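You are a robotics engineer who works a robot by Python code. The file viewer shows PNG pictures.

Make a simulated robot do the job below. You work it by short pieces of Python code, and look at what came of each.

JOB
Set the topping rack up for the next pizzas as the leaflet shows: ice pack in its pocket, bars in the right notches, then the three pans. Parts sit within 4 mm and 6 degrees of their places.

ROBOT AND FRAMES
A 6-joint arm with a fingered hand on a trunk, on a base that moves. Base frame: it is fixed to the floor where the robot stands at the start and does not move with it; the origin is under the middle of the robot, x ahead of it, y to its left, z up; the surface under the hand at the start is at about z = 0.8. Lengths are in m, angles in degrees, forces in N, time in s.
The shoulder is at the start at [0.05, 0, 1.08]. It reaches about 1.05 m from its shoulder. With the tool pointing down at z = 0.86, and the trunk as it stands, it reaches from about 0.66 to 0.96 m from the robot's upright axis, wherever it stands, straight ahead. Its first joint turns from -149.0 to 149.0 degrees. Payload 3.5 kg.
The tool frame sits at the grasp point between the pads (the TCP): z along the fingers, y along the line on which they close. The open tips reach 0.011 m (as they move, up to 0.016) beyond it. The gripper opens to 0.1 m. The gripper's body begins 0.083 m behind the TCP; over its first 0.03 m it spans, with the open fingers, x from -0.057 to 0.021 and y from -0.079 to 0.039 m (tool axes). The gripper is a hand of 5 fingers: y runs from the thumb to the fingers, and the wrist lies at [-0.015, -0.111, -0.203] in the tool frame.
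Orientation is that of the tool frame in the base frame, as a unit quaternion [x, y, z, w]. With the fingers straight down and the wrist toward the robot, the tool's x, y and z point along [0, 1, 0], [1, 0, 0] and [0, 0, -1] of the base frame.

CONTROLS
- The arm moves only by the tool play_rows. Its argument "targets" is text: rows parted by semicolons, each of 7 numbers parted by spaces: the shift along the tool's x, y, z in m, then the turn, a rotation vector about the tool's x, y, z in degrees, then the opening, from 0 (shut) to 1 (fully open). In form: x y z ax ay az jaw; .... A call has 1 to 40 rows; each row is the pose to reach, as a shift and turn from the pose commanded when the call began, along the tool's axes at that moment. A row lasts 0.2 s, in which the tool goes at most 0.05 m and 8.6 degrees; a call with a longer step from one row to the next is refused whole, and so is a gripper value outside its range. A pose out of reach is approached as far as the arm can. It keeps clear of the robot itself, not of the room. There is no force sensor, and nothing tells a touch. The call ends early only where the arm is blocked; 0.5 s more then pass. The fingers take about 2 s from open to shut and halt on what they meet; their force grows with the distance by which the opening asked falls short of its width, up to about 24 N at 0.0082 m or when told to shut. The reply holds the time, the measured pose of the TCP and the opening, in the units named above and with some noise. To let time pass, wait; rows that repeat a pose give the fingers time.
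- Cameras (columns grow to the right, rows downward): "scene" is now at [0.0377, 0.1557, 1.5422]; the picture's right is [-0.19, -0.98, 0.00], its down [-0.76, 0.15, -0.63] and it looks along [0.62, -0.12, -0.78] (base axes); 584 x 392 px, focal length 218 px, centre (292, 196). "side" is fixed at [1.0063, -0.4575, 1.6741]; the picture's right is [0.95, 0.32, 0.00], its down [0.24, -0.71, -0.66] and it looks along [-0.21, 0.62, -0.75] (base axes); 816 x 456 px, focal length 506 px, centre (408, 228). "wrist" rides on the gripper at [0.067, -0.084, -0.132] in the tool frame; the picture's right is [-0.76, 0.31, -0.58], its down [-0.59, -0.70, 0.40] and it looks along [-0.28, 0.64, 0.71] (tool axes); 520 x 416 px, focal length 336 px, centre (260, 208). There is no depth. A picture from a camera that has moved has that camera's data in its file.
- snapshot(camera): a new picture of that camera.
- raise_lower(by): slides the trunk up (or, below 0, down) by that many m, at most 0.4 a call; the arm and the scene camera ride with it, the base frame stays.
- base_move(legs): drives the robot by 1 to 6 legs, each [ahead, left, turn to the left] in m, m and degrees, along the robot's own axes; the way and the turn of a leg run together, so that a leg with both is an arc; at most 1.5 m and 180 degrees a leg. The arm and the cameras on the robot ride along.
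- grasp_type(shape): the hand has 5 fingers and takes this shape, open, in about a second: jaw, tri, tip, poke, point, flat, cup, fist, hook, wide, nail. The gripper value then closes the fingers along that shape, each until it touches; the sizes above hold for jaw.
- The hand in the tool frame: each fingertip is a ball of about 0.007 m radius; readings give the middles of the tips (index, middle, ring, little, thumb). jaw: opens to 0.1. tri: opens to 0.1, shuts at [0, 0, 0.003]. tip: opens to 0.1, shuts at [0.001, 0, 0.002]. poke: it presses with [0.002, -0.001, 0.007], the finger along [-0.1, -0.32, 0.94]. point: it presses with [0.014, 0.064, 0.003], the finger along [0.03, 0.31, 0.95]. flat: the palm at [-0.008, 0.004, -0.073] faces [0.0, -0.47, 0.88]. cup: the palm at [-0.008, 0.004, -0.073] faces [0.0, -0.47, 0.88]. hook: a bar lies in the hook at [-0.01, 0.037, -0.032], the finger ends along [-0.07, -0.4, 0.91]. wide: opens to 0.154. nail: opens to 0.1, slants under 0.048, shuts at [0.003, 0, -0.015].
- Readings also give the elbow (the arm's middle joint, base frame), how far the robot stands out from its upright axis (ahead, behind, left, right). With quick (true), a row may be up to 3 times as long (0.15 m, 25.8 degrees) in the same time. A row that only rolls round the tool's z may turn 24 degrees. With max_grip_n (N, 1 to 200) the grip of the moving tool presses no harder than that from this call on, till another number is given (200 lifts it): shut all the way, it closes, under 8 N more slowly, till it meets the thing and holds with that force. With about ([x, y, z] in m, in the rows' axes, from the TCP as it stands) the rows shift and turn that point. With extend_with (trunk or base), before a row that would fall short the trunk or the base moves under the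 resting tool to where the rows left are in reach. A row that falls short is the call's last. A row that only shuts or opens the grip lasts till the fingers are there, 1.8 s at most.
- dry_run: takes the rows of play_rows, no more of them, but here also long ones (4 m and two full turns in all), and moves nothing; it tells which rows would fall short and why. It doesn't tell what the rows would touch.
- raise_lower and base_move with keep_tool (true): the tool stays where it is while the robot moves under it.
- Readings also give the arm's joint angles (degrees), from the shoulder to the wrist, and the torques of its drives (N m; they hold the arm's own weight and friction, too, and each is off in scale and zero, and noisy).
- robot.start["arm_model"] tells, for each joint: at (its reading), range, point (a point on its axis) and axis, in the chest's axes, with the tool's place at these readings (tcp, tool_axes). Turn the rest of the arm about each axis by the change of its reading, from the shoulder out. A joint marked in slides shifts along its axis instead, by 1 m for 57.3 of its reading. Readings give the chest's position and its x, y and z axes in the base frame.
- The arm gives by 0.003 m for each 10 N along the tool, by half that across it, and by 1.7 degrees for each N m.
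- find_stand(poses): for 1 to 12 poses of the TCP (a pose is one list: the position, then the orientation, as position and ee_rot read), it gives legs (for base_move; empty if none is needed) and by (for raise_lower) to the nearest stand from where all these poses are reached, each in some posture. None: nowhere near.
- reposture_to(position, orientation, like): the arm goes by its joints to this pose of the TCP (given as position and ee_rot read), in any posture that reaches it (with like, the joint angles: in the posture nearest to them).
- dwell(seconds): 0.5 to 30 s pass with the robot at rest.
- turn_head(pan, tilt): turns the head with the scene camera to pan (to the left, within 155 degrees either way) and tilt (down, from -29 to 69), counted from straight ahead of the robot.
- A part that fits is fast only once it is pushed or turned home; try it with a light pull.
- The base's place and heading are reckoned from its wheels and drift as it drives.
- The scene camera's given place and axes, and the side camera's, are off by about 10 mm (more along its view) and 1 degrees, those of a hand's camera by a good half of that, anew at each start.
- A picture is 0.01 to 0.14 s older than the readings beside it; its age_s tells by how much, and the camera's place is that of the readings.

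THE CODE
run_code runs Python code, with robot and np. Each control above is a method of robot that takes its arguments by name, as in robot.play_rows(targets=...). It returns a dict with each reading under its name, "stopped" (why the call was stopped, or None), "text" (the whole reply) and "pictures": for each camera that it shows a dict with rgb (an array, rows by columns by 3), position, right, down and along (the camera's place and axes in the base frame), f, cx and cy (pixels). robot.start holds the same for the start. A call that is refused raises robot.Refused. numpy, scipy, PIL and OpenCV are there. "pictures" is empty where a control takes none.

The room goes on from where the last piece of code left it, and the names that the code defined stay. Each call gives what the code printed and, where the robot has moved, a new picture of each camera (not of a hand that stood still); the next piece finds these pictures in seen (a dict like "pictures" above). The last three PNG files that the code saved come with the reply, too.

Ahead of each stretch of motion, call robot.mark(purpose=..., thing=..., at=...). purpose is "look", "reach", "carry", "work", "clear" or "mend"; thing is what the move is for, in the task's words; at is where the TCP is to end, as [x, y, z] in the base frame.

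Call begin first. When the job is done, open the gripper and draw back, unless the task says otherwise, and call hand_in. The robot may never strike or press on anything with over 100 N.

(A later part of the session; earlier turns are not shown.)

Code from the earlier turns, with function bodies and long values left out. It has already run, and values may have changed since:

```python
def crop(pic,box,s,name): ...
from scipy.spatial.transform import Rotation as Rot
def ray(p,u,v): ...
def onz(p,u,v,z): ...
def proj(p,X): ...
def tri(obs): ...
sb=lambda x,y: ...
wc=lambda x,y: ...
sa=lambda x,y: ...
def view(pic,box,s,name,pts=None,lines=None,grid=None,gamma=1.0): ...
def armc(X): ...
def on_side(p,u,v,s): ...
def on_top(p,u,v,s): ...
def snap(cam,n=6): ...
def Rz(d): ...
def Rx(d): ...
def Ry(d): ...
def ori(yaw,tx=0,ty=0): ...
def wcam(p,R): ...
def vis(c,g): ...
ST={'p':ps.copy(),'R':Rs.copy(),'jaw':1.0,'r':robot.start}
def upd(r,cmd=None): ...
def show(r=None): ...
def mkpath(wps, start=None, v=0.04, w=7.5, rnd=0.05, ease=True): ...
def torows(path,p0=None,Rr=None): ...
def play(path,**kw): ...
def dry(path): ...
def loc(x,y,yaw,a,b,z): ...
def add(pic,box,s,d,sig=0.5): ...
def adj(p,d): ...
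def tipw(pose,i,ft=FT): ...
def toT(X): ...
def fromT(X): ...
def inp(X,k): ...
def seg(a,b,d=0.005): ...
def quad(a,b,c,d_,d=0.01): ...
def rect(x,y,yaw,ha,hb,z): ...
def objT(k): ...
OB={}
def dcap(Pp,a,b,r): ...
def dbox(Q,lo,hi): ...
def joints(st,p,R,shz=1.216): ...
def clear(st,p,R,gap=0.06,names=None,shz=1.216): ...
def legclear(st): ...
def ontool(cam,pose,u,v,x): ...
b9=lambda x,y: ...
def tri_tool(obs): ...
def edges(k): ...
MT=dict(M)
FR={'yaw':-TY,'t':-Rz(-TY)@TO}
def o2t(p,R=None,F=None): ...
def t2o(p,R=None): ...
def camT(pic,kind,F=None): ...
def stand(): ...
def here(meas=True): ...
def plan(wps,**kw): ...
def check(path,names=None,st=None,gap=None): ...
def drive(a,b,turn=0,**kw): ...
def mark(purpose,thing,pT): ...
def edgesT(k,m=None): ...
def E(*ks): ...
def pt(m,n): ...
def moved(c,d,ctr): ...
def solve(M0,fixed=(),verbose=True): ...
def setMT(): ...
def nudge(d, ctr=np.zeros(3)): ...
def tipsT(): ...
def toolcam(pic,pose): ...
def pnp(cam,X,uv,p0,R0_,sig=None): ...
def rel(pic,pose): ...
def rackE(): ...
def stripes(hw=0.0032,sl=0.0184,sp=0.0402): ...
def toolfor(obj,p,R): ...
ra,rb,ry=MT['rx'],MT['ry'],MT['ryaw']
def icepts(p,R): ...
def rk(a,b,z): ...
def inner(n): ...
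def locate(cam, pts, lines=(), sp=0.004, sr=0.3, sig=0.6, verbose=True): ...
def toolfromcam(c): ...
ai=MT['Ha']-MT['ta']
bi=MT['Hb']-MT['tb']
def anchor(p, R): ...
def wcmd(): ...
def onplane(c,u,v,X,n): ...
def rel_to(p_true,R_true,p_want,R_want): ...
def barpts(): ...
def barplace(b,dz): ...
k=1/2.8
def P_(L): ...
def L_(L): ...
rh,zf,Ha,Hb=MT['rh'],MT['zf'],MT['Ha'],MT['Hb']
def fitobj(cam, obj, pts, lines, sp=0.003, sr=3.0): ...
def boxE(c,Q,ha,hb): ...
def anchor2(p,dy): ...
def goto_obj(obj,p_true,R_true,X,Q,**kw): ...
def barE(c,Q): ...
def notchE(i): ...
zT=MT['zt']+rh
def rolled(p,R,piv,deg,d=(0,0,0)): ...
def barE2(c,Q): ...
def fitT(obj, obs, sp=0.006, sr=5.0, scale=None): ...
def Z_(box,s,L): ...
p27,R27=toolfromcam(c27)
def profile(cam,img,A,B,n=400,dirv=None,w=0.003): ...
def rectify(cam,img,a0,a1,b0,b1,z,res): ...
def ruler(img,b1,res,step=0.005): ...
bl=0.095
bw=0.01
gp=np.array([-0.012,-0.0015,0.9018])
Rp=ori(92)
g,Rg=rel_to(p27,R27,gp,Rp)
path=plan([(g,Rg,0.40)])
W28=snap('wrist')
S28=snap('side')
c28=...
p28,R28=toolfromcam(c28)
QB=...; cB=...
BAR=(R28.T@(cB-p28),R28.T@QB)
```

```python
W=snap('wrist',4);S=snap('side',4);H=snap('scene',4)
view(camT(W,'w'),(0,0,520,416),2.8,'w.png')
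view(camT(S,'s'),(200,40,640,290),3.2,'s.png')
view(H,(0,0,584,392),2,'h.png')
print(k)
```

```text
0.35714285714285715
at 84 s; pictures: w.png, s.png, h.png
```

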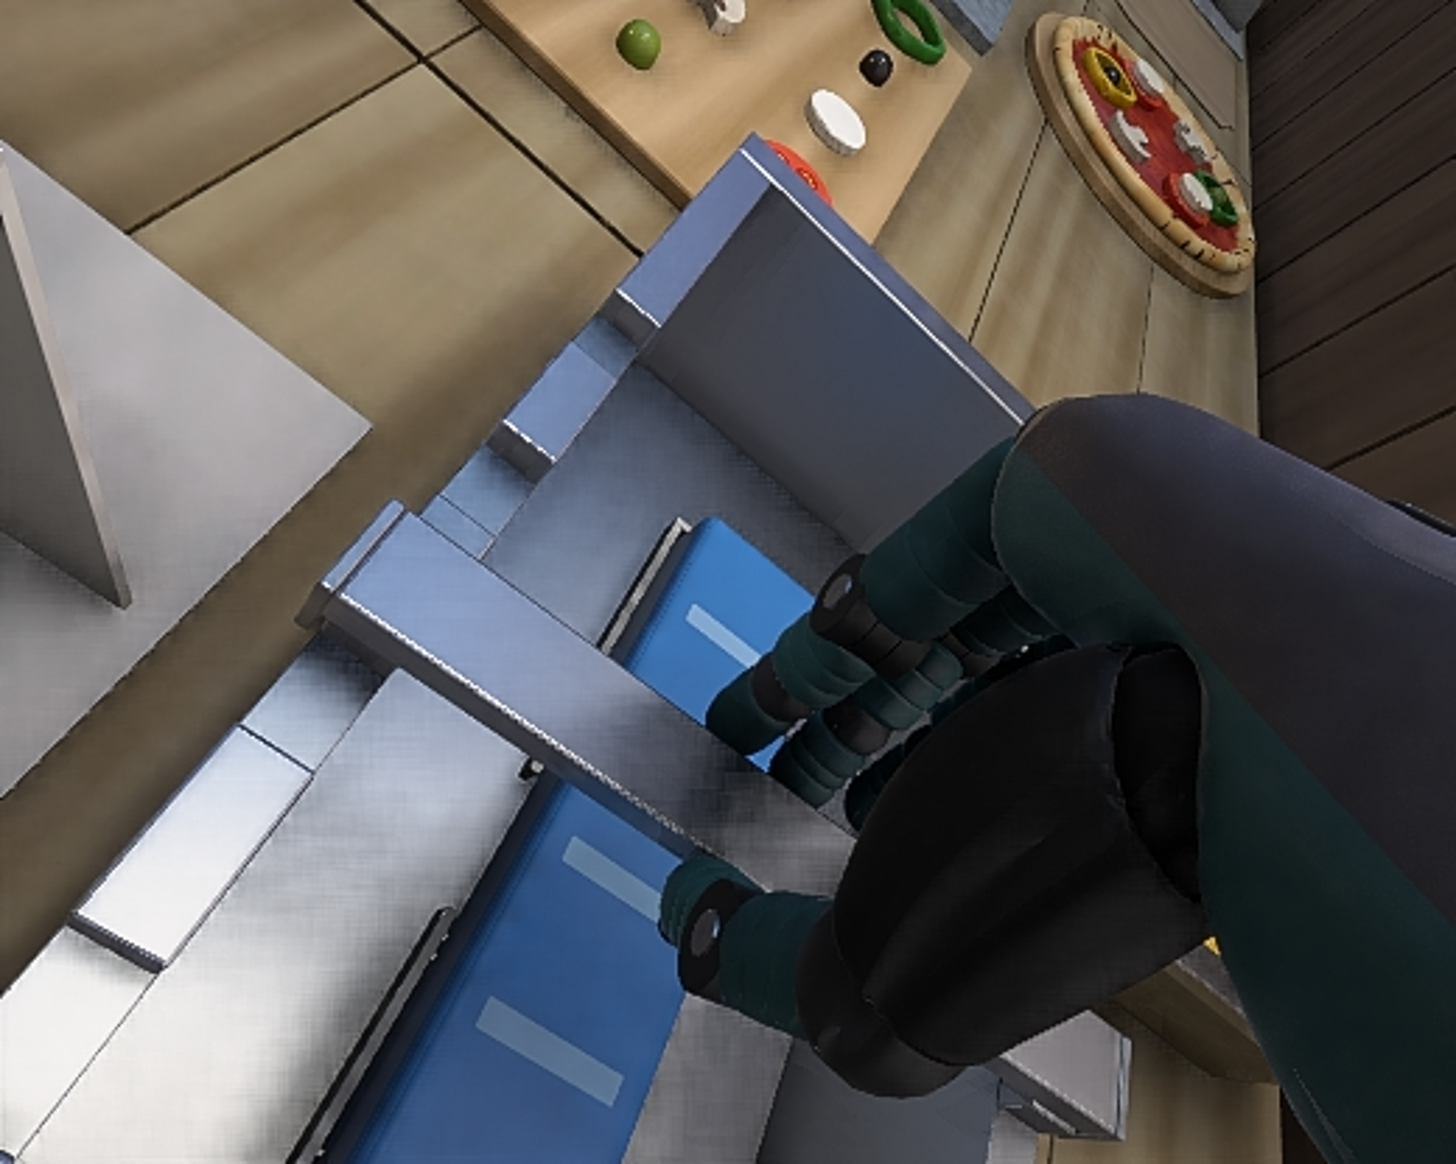

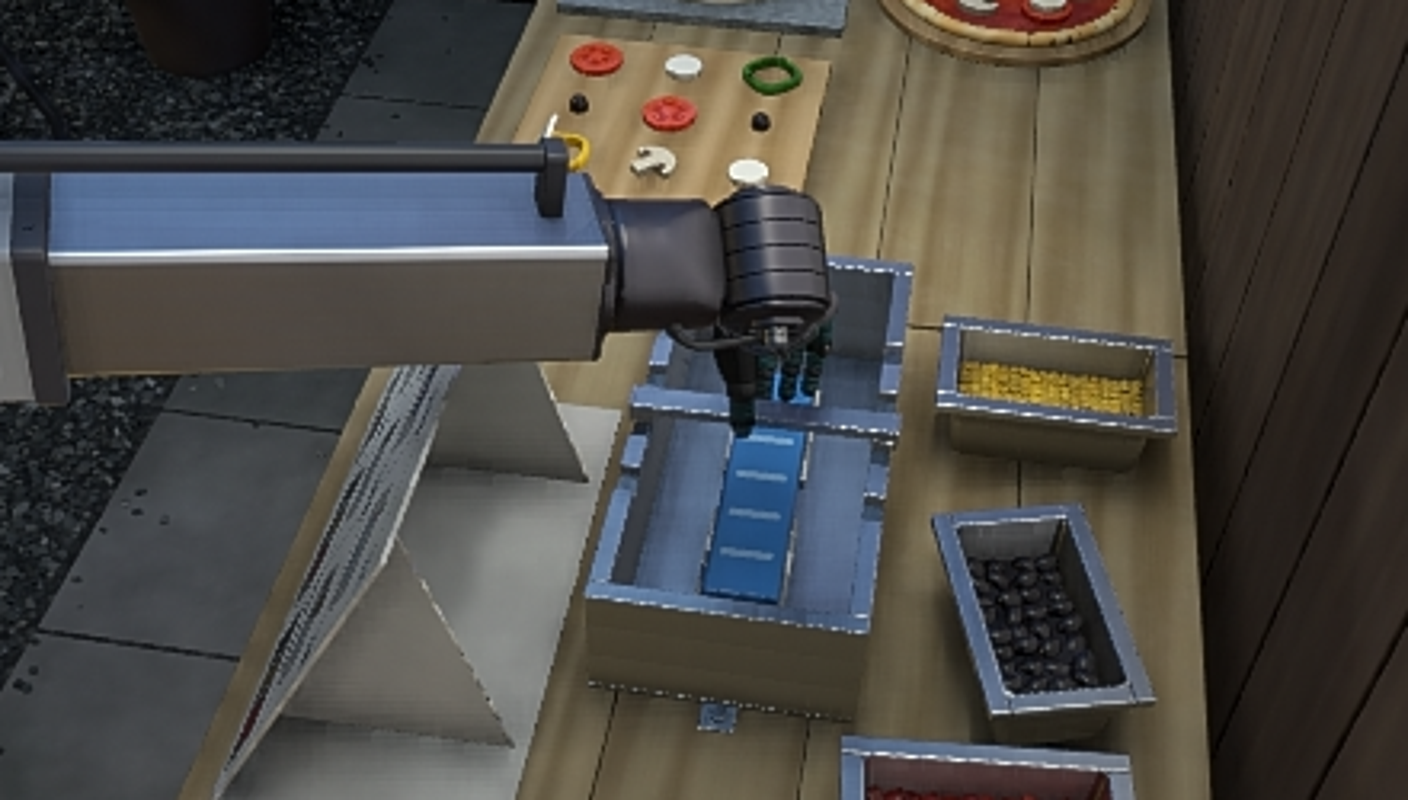

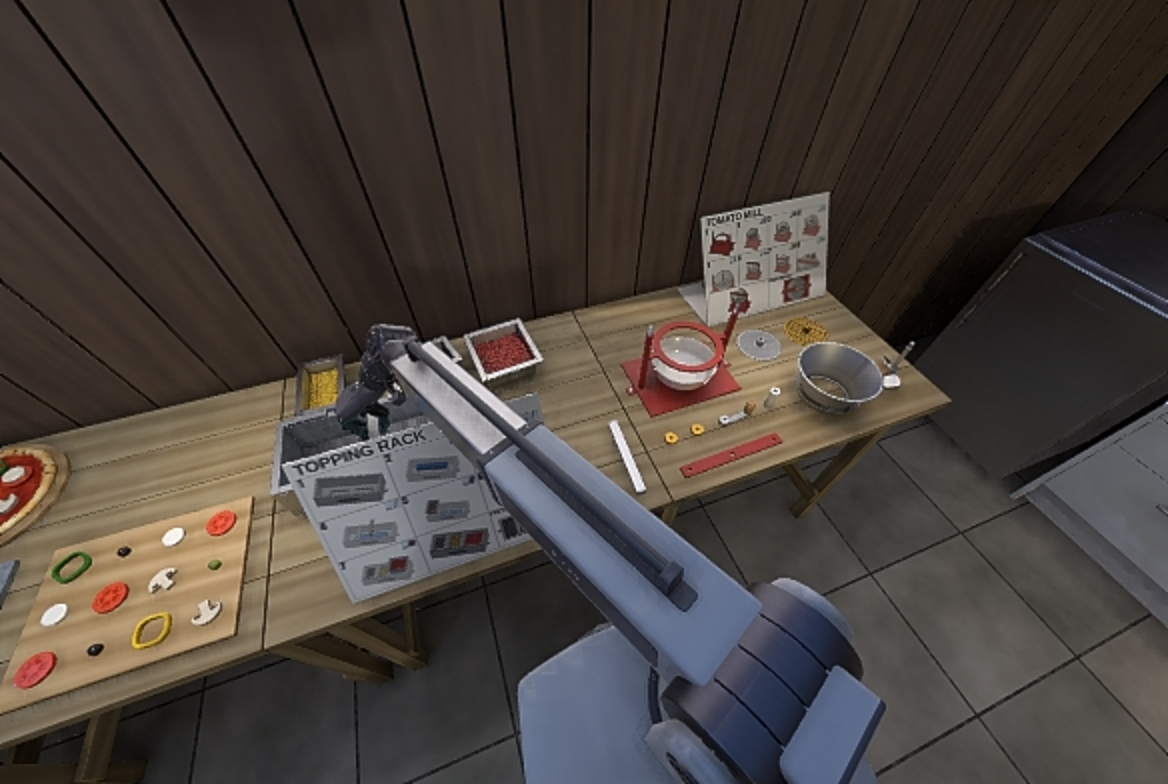

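```python
def barpose(b,zedge,tilt,a=0.0,yaw=0.0):
    # bar top-centre pose such that its left-bottom edge is at (b, zT+zedge); tilt>0: left edge lower
    Q=Rz(ry+yaw)@Rx(-tilt)@Rz(180)
    e=Q@np.array([0,-bw,-0.010])
    return np.array([ra+a,rb+b,zT+zedge])-e,Q
print(bw,bl,ra,rb,ry,zT)
X,Q=barpose(0.0808+0.0114-0.0030,0.007,8);print(X,Q@[0,-bw,-0.01],Q@[0,bw,-0.01])
pw,Rw=goto_obj(BAR,p28,R28,X,Q);print(pw,np.round(Rw,3))
pc,Rc=here(False)
path=plan([(pc+[0,0,0.017],Rc,0),(pw+[0,-0.01,0.008],Rw,0),(pw,Rw,0)],v=0.02,w=4,rnd=0.008)
for p,R,j in path:
    p_,R_=o2t(p,R);print(np.round(p_,4))
check(path,gap=0.02);dry(path)
```

```text
0.01 0.095 -0.00029134791949332205 0.0003465164642982108 -0.08355596464178916 0.8932796257168961
[-0.0003  0.081   0.9116] [ 0.      0.0085 -0.0113] [-0.     -0.0113 -0.0085]
[-0.0139  0.087   0.9075] [[-1.    -0.008 -0.006]
 [-0.007  0.987 -0.161]
 [ 0.008 -0.161 -0.987]]
[-0.0143  0.      0.911 ]
[-0.0143  0.0122  0.9174]
[-0.0142  0.0312  0.9168]
[-0.0141  0.0501  0.9163]
[-0.014   0.069   0.9157]
[-0.0139  0.0819  0.9116]
[-0.0139  0.087   0.9075]
rows 7 L 0.735 0.787 j6 70 71 j7 -77 -65 {'leaf': (32, 'slide', 0), 'rack': (48, 'fing', 6)}
every row is in reach
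fingertips at the last pose, as now bent (base frame): [[0.755, 0.477, 0.905], [0.772, 0.478, 0.905], [0.788, 0.484, 0.908], [0.804, 0.481, 0.921], [0.767, 0.444, 0.911]]
at 84 s; pictures: scene, wrist, side
```

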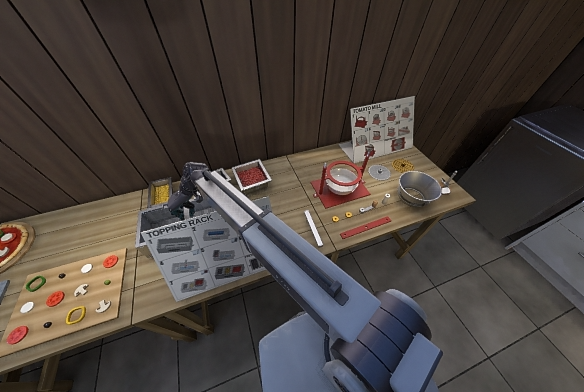

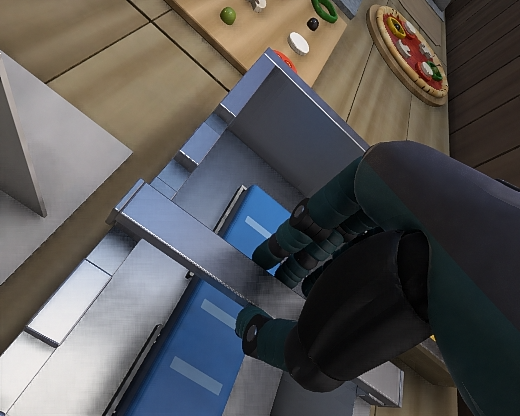

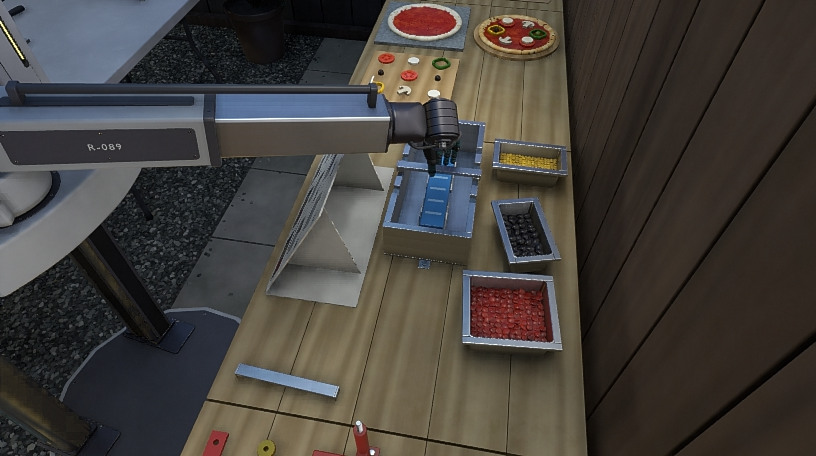

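```python
pw2=pw+[0,0,0.002]
path=plan([(pc+[0,0,0.02],Rc,0),(pw2+[0,-0.01,0.009],Rw,0),(pw2,Rw,0)],v=0.02,w=4,rnd=0.008)
mark('carry','first bar',pw2)
play(path,max_grip_n=14);show()
W=snap('wrist',6);S=snap('side',6)
cw=camT(W,'w');pm,Rm=here();pcmd,Rcmd=here(False)
view(cw,(0,0,520,416),2.8,'w.png')
view(camT(S,'s'),(395,110,505,175),13,'s.png')
```

```text
err mm [-0.  -1.1  2.2] deg [-0.28  0.05 -0.33]
  stopped None
  time 86.1
  position [0.7637, 0.4654, 0.9117]
  ee_rot [-0.081, 0.993, -0.083, 0.002]
  finger_gap 0.0128
  fingertips [[0.0051, 0.0131, 0.0035], [-0.0106, 0.0085, 0.003], [-0.0268, 0.0055, -0.0008], [-0.0428, 0.0079, -0.0123], [0.0059, -0.0197, 0.0031]]
  joint angles [-40.0, 83.7, 0.0, 17.7, 25.1, -70.8, -64.3]
  joint torques [-2.7, 20.68, 0.17, -1.49, 1.29, 0.35, -0.03]
  trunk travel left (down, up) [-0.712, -0.002]
  robot x, y, heading [0.151, -0.1175, 0.1]
  chest position [0.1463, -0.1169, 1.2174]
at 86 s; pictures: scene, wrist, side, w.png, s.png
```

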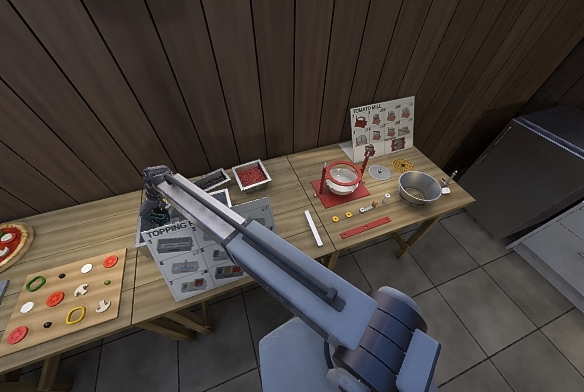

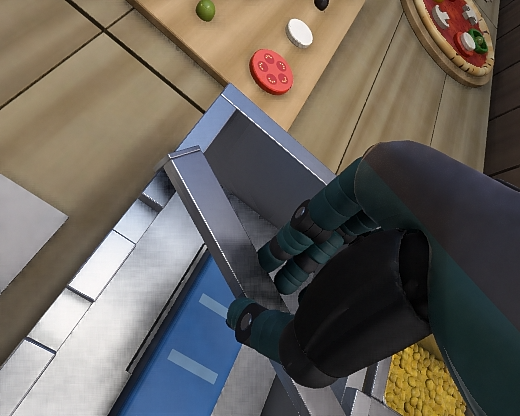

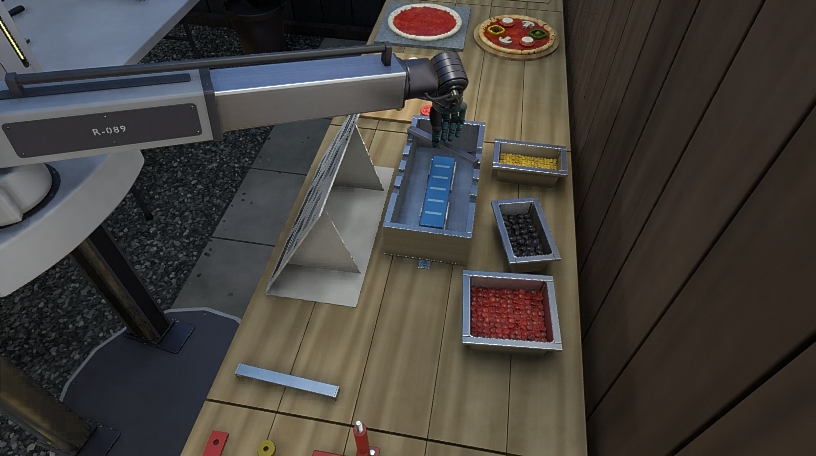

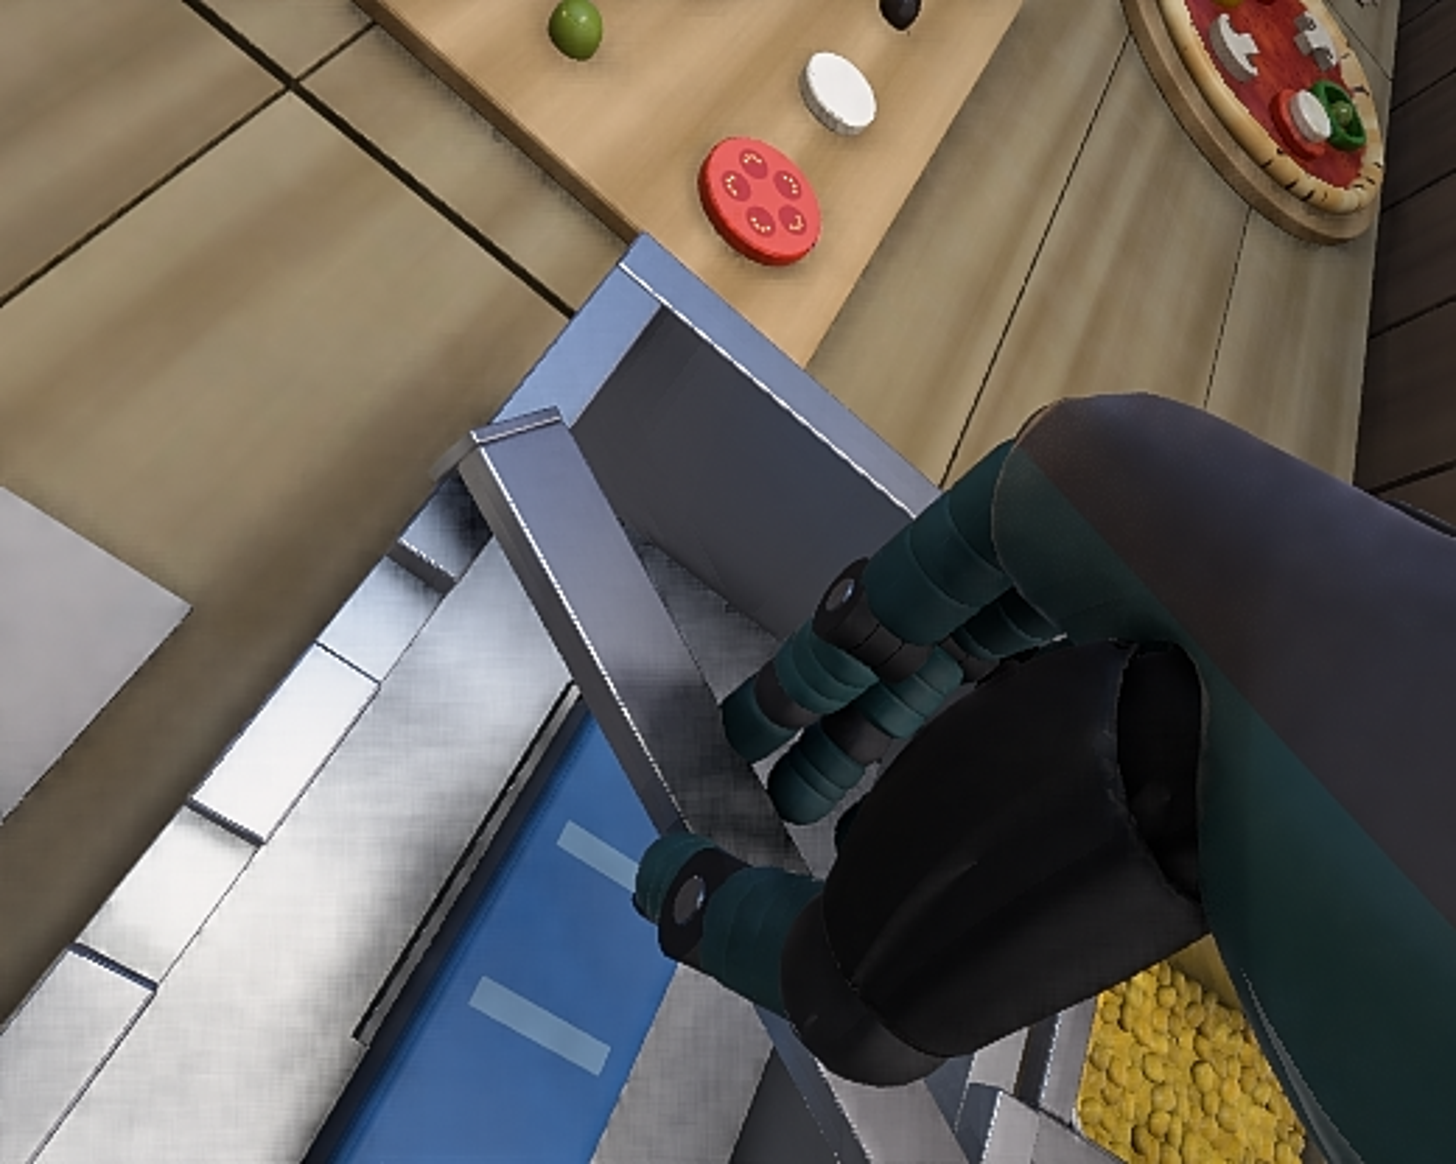

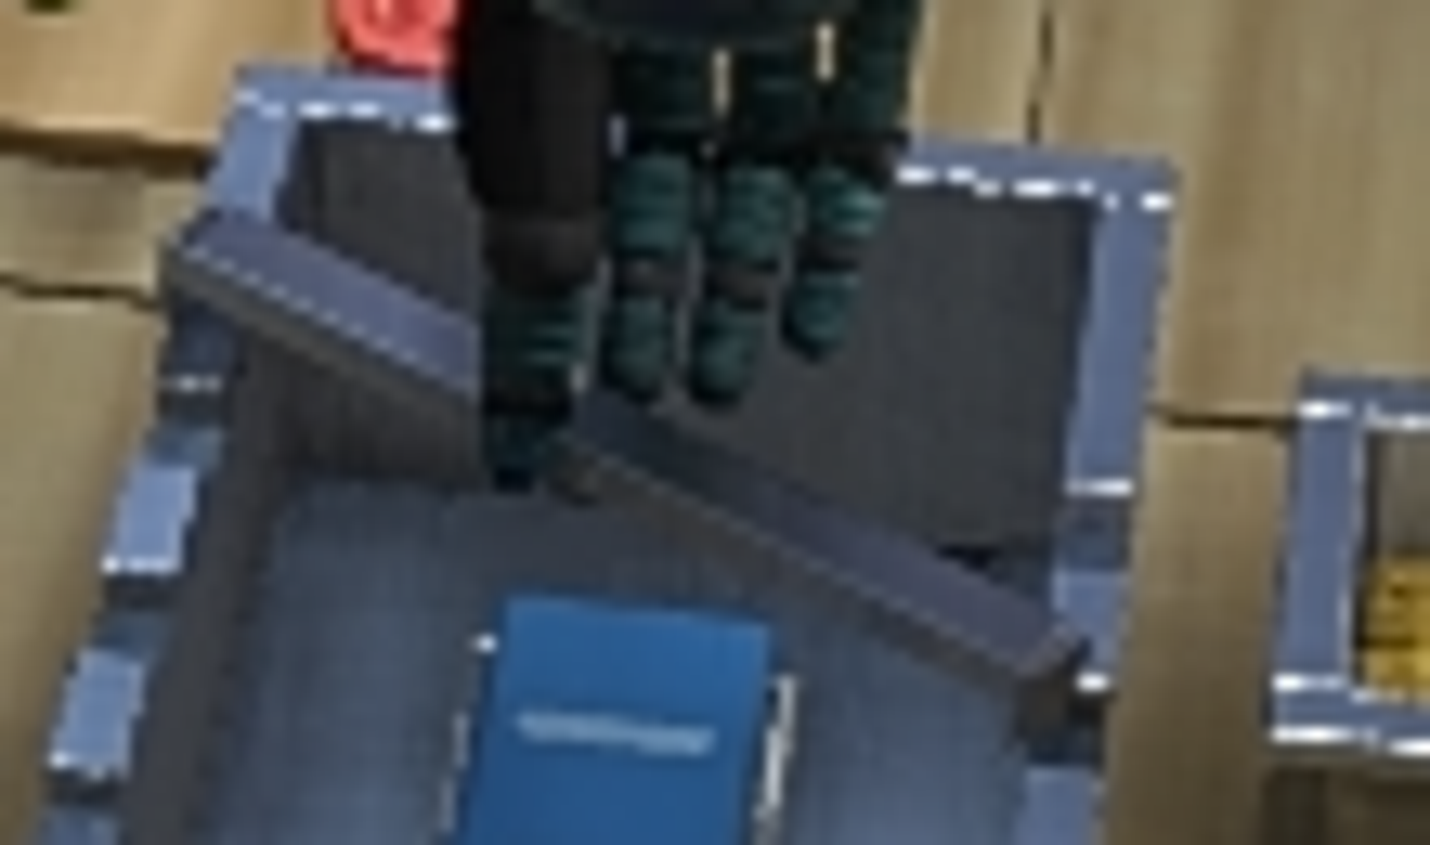

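```python
view(cw,(130,120,250,240),11,'w1.png',gamma=0.8)
view(cw,(250,330,400,416),9,'w2.png',gamma=0.8)
view(camT(S,'s'),(395,110,505,185),13,'s.png',lines=rackE(),gamma=0.8)
```

```text
at 86 s; pictures: w1.png, w2.png, s.png
```

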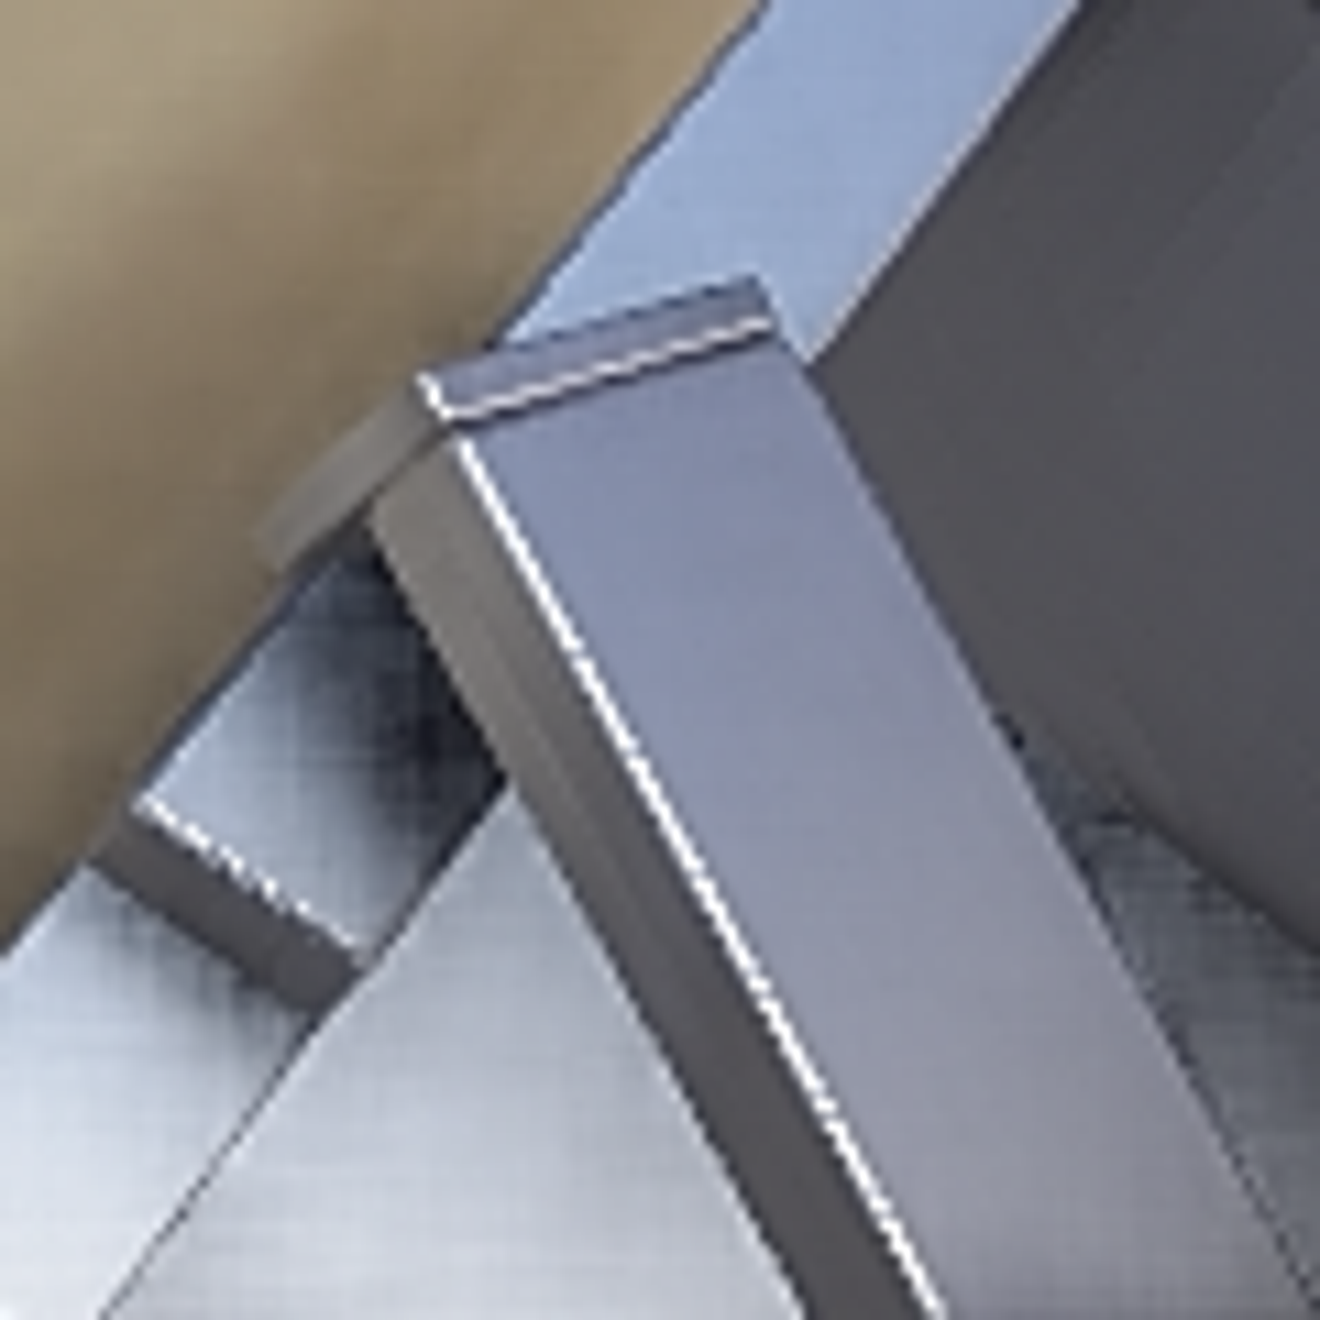

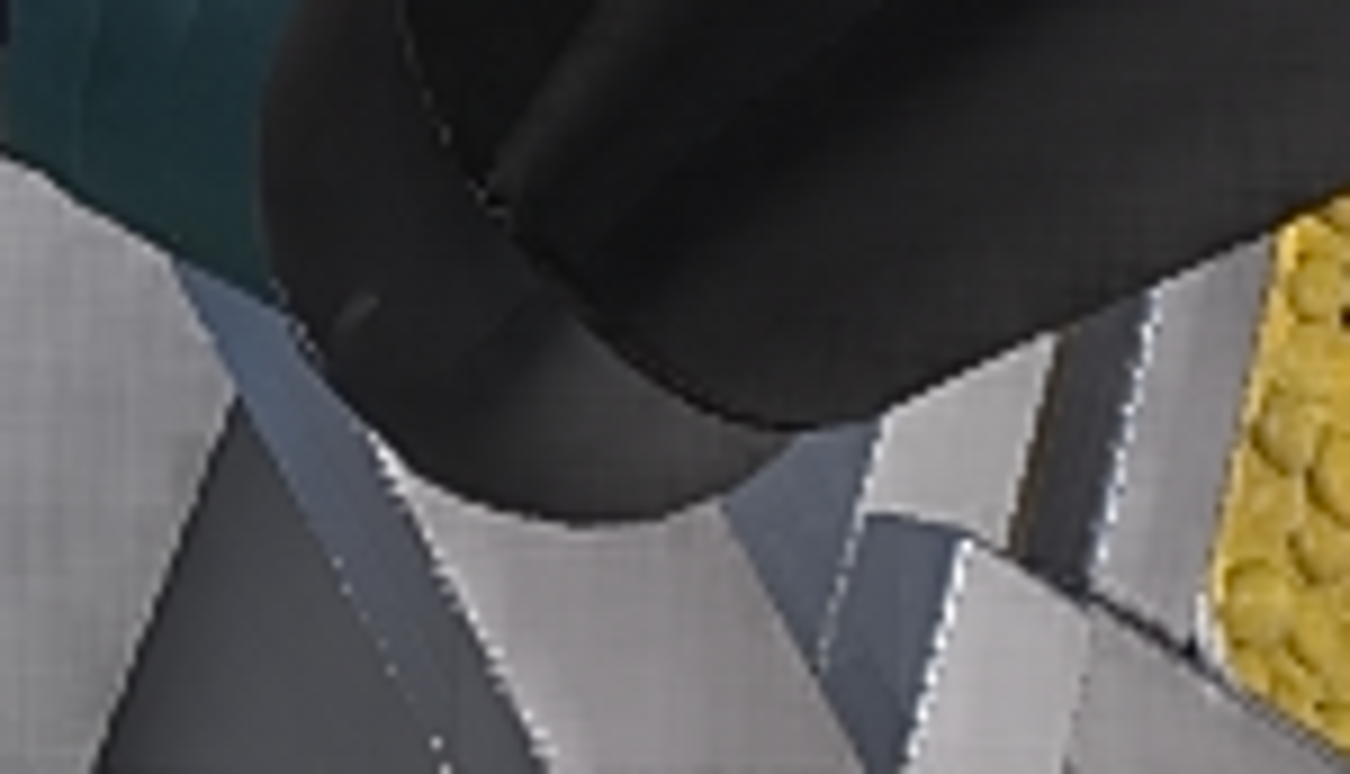

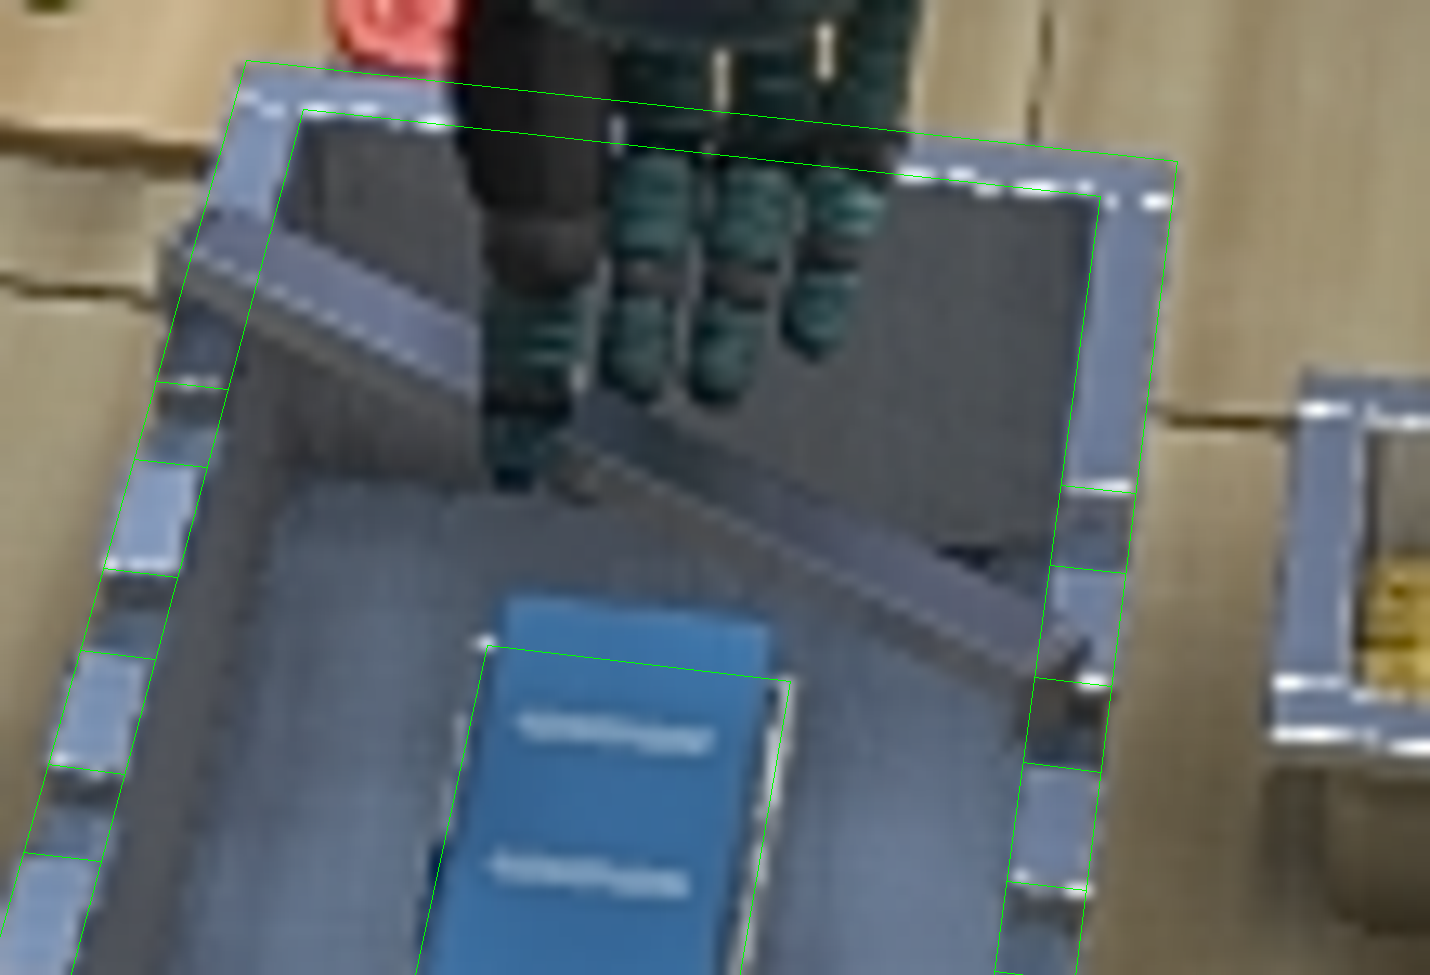

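```python
for n in ['rack.NL','racki.NL','tn.0','tn.1','tn.2','tn.3','tf.0','tf.1','tf.2']:
    print(n,np.round(pt(MT,n),4),np.round(proj(cw,pt(MT,n))*2.8),np.round(proj(cw,inner(n))*2.8) if n[0]=='t' else '')
```

```text
rack.NL [-0.0914  0.1934  0.8933] [648. 240.] 
racki.NL [-0.0778  0.1799  0.8933] [668. 312.] 
tn.0 [-0.0916  0.0927  0.8933] [404. 551.] [466. 594.]
tn.1 [-0.0916  0.0699  0.8933] [327. 649.] [395. 693.]
tn.2 [-0.0916  0.0387  0.8933] [202. 808.] [280. 853.]
tn.3 [-0.0917  0.0159  0.8933] [ 92. 949.] [180. 994.]
tf.0 [0.0912 0.0924 0.8933] [1064. 1012.] [1025.  985.]
tf.1 [0.0912 0.0696 0.8933] [1042. 1113.] [1000. 1086.]
tf.2 [0.0912 0.0384 0.8933] [1006. 1270.] [ 960. 1244.]
at 86 s; pictures: none, as the robot has not moved
```

```python
b1=(130,120,250,240);b2=(250,330,400,416)
pts=P_([(pt(MT,'rack.NL'),643,232),(pt(MT,'racki.NL'),662,304),(pt(MT,'tn.1'),316,643),(inner('tn.1'),379,683),(pt(MT,'tn.2'),188,799),(inner('tn.2'),265,840),(pt(MT,'tn.3'),76,946),(inner('tn.3'),157,986)])+Z_(b1,11,[(pt(MT,'tn.0'),130,800),(inner('tn.0'),370,965)])+Z_(b2,9,[(inner('tf.1'),963,535),(pt(MT,'tf.1'),1092,600)])
lines=L_([(pt(MT,'rack.NL'),pt(MT,'rack.FL'),940,490),(pt(MT,'racki.NL'),pt(MT,'racki.FL'),912,520)])
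c29=locate(cw,pts,lines,sp=0.004,sr=0.5);p29,R29=toolfromcam(c29);print(p29,here()[0],here(False)[0],np.degrees(Rot.from_matrix(R29@here(False)[1].T).as_rotvec()))
cs=camT(S,'s')
bp=Z_(b1,11,[((bl,bw,0),420,372),((bl,-bw,0),755,275),((bl,bw,-0.016),255,530)])
ln=Z_(b1,11,[((bl,bw,0),(-bl,bw,0),935,1310),((bl,-bw,0),(-bl,-bw,0),1315,1300),((bl,bw,-0.008),(-bl,bw,-0.008),805,1315)])+Z_(b2,9,[((bl,bw,0),(-bl,bw,0),548,765),((bl,-bw,0),(-bl,-bw,0),862,765)])
sp_=Z_((395,110,505,185),13,[((bl,bw,0),172,245),((-bl,bw,0),1052,683),((-bl,-bw,0),1085,635)])
g=(np.array([-0.005,0.08,0.91]),Rz(180-20))
B29=fitT(g,[(c29,bp,ln,0.5),(cs,sp_,[],0.7)],sp=0.02,sr=20)
def bardesc(B):
    q,Q=B;print('centre',np.round(q,4),'yaw',np.round(np.degrees(np.arctan2(-Q[1,0],-Q[0,0])),2),'pitch(near up)',np.round(np.degrees(np.arcsin(Q[2,0])),2),'roll(left low)',np.round(np.degrees(np.arcsin(Q[2,1])),2))
    for nm,s_ in(('near',1),('far',-1)):
        print(nm,'tab bottom L/R',np.round(q+Q@[s_*bl,-bw,-0.016]-[0,0,zT],4),np.round(q+Q@[s_*bl,bw,-0.016]-[0,0,zT],4),'under L/R',np.round(q+Q@[s_*0.085,-bw,-0.01]-[0,0,zT],4),np.round(q+Q@[s_*0.085,bw,-0.01]-[0,0,zT],4))
bardesc(B29)
view(c29,(0,0,520,416),2.8,'w.png',lines=rackE()+barE2(*B29))
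view(cs,(395,110,505,185),13,'s.png',lines=barE2(*B29),gamma=0.8)
print([np.round(B29[1].T@(p29+R29@np.array(t)-B29[0]),4) for t in ST['r']['fingertips']])
```

```text
shift mm [ 2.9 -1.  -2.1] turn [0.38 0.08 0.22] rms 1.01 sd [0.6 0.7 0.7]
[ 0.1 -0.1  0.4 -0.  -0.2 -1.5  1.9  0.3 -0.5 -0.1  0.4  1.7 -1.2 -2.   1.8  0.3 -1.   0.4 -0.4  1.2 -0.5 -1.8  0.3  0.9 -0.4  0.8]
[-0.0123  0.0856  0.9106] [-0.0141  0.086   0.9117] [-0.0139  0.087   0.9095] [ 0.2403  0.0915 -0.0634]
sd [0.3 0.9 1.5] [0.91 0.67 0.46] scale [0. 0.] [0. 0.] [-0.2  0.9  0.1  0.   0.2 -0.7 -0.6 -0.4  0.6  0.7 -0.5 -0.7 -1.8 -1.9 -0.7  0.5 -0.2]
centre [-0.003   0.0724  0.9115] yaw -26.7 pitch(near up) 2.89 roll(left low) 11.12
near tab bottom L/R [-0.0855  0.1215  0.0054] [-0.0942  0.1038  0.0093] under L/R [-0.0758  0.1179  0.0108] [-0.0845  0.1003  0.0147]
far tab bottom L/R [ 0.084   0.0362 -0.0041] [ 0.0753  0.0186 -0.0003] under L/R [0.0758 0.0416 0.0022] [0.0672 0.024  0.0061]
[array([ 0.0241, -0.0174, -0.0043]), array([ 0.0082, -0.0202, -0.0019]), array([-0.0072, -0.0244,  0.0039]), array([-0.019 , -0.033 ,  0.0173]), array([ 0.0104,  0.0124, -0.0038])]
at 86 s; pictures: w.png, s.png
```

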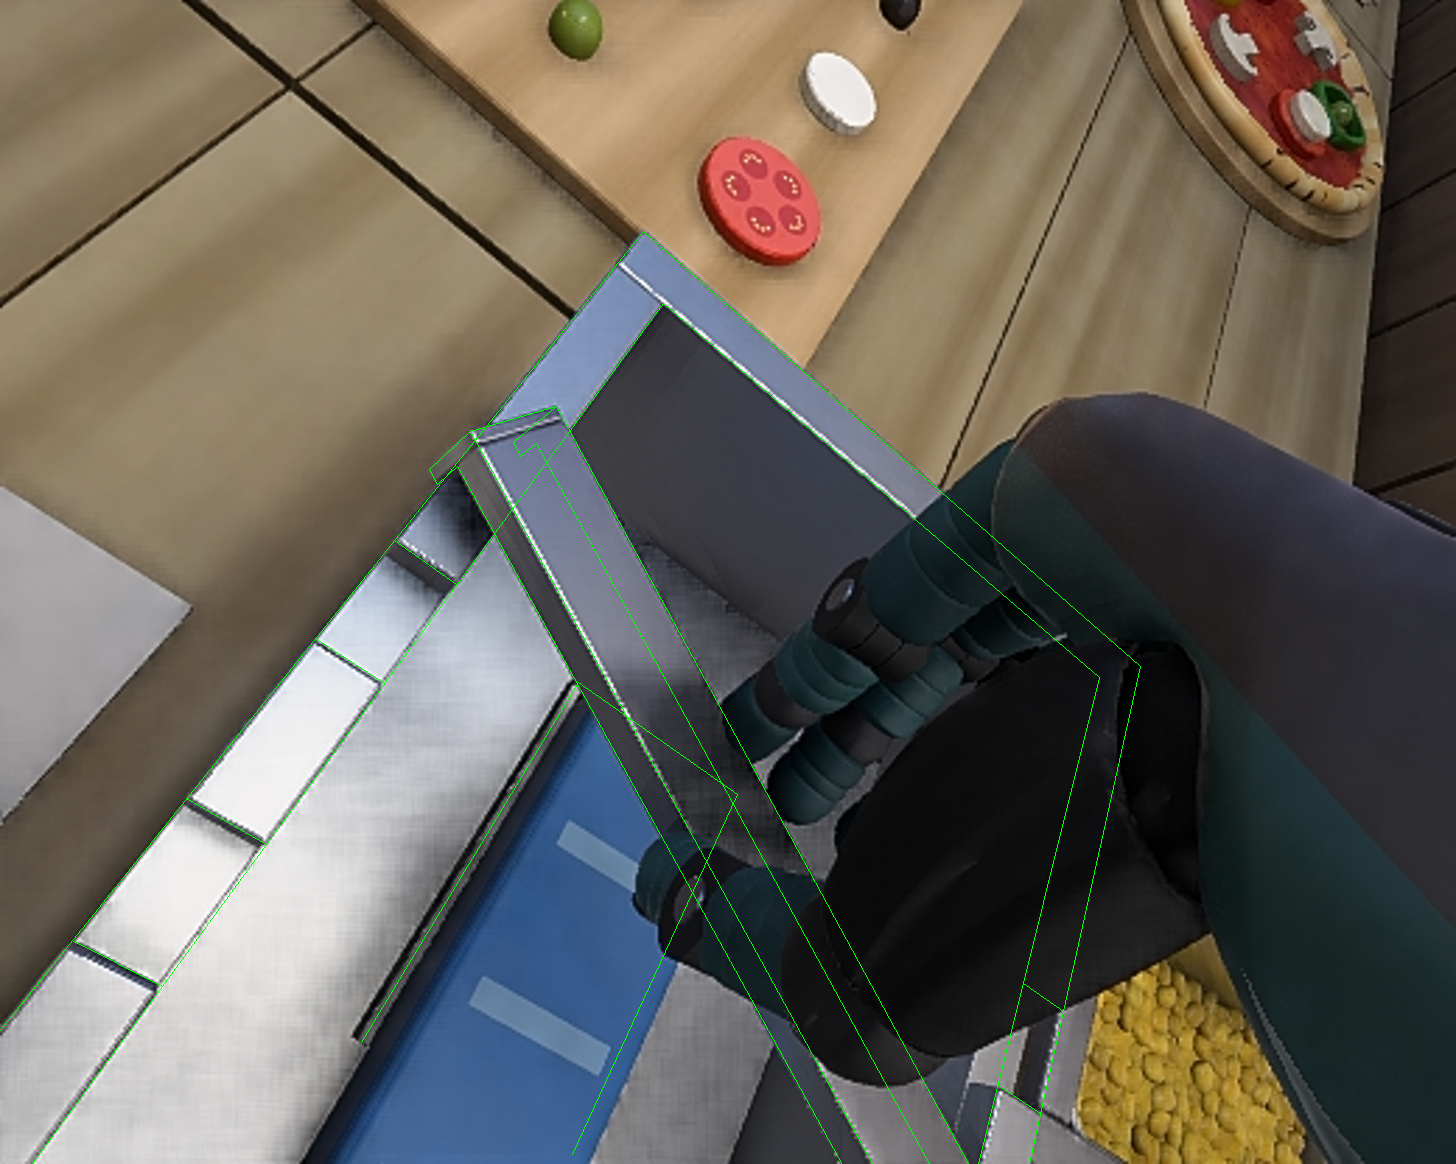

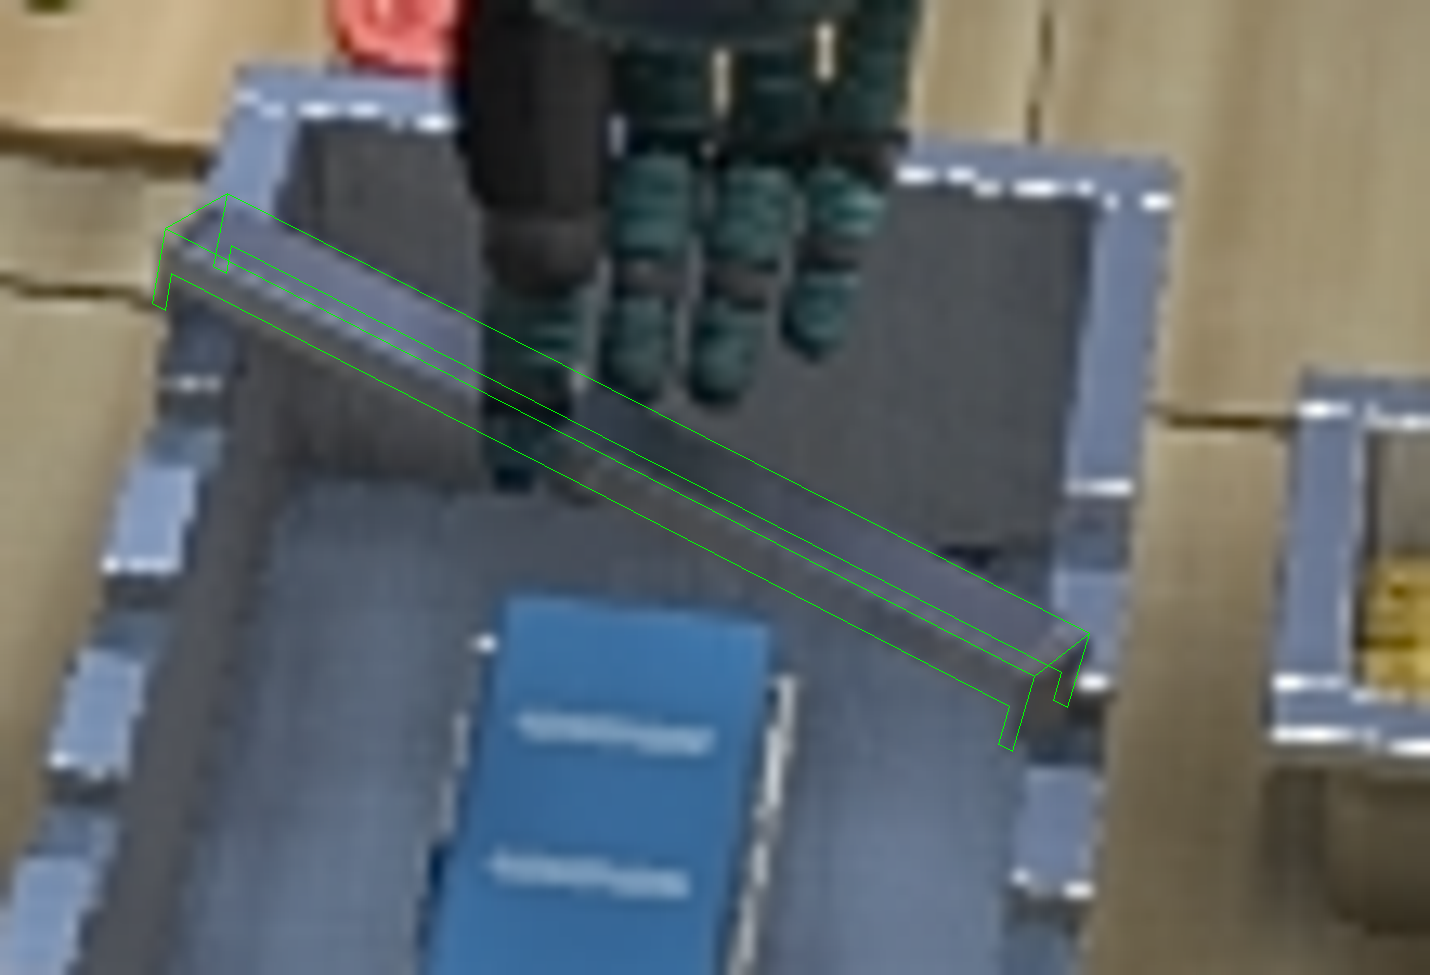

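```python
pc,Rc=here(False)
pw=pc+[0.001,-0.043,0.001]
path=plan([(pw,Rc,0)],v=0.01)
check(path,gap=0.02)
mark('mend','first bar',pw)
play(path,max_grip_n=14);show()
W=snap('wrist',6);S=snap('side',6)
cw=camT(W,'w');cs=camT(S,'s')
view(cw,(0,0,520,416),2.8,'w.png')
view(cs,(395,120,505,195),13,'s.png',gamma=0.8)
```

```text
rows 6 L 0.766 0.784 j6 71 72 j7 -67 -65 {'leaf': (42, 'slide', 0), 'rack': (49, 'fing', 0)}
err mm [-1.7 -2.2  5.7] deg [0.06 0.13 0.24]
  stopped None
  time 87.8
  position [0.7699, 0.422, 0.9162]
  ee_rot [-0.086, 0.993, -0.08, 0.002]
  finger_gap 0.001
  fingertips [[0.006, 0.0, -0.0007], [-0.0106, 0.0119, 0.006], [-0.0277, 0.0067, -0.0002], [-0.0433, 0.0038, -0.0124], [-0.0042, -0.0121, 0.001]]
  joint angles [-37.1, 83.8, 0.0, 16.5, 26.0, -72.3, -67.6]
  joint torques [-0.23, 17.57, 0.5, -1.13, 0.54, 0.41, 0.13]
  trunk travel left (down, up) [-0.712, -0.002]
  robot x, y, heading [0.151, -0.1175, 0.1]
  chest position [0.146, -0.1169, 1.2173]
at 88 s; pictures: scene, wrist, side, w.png, s.png
```

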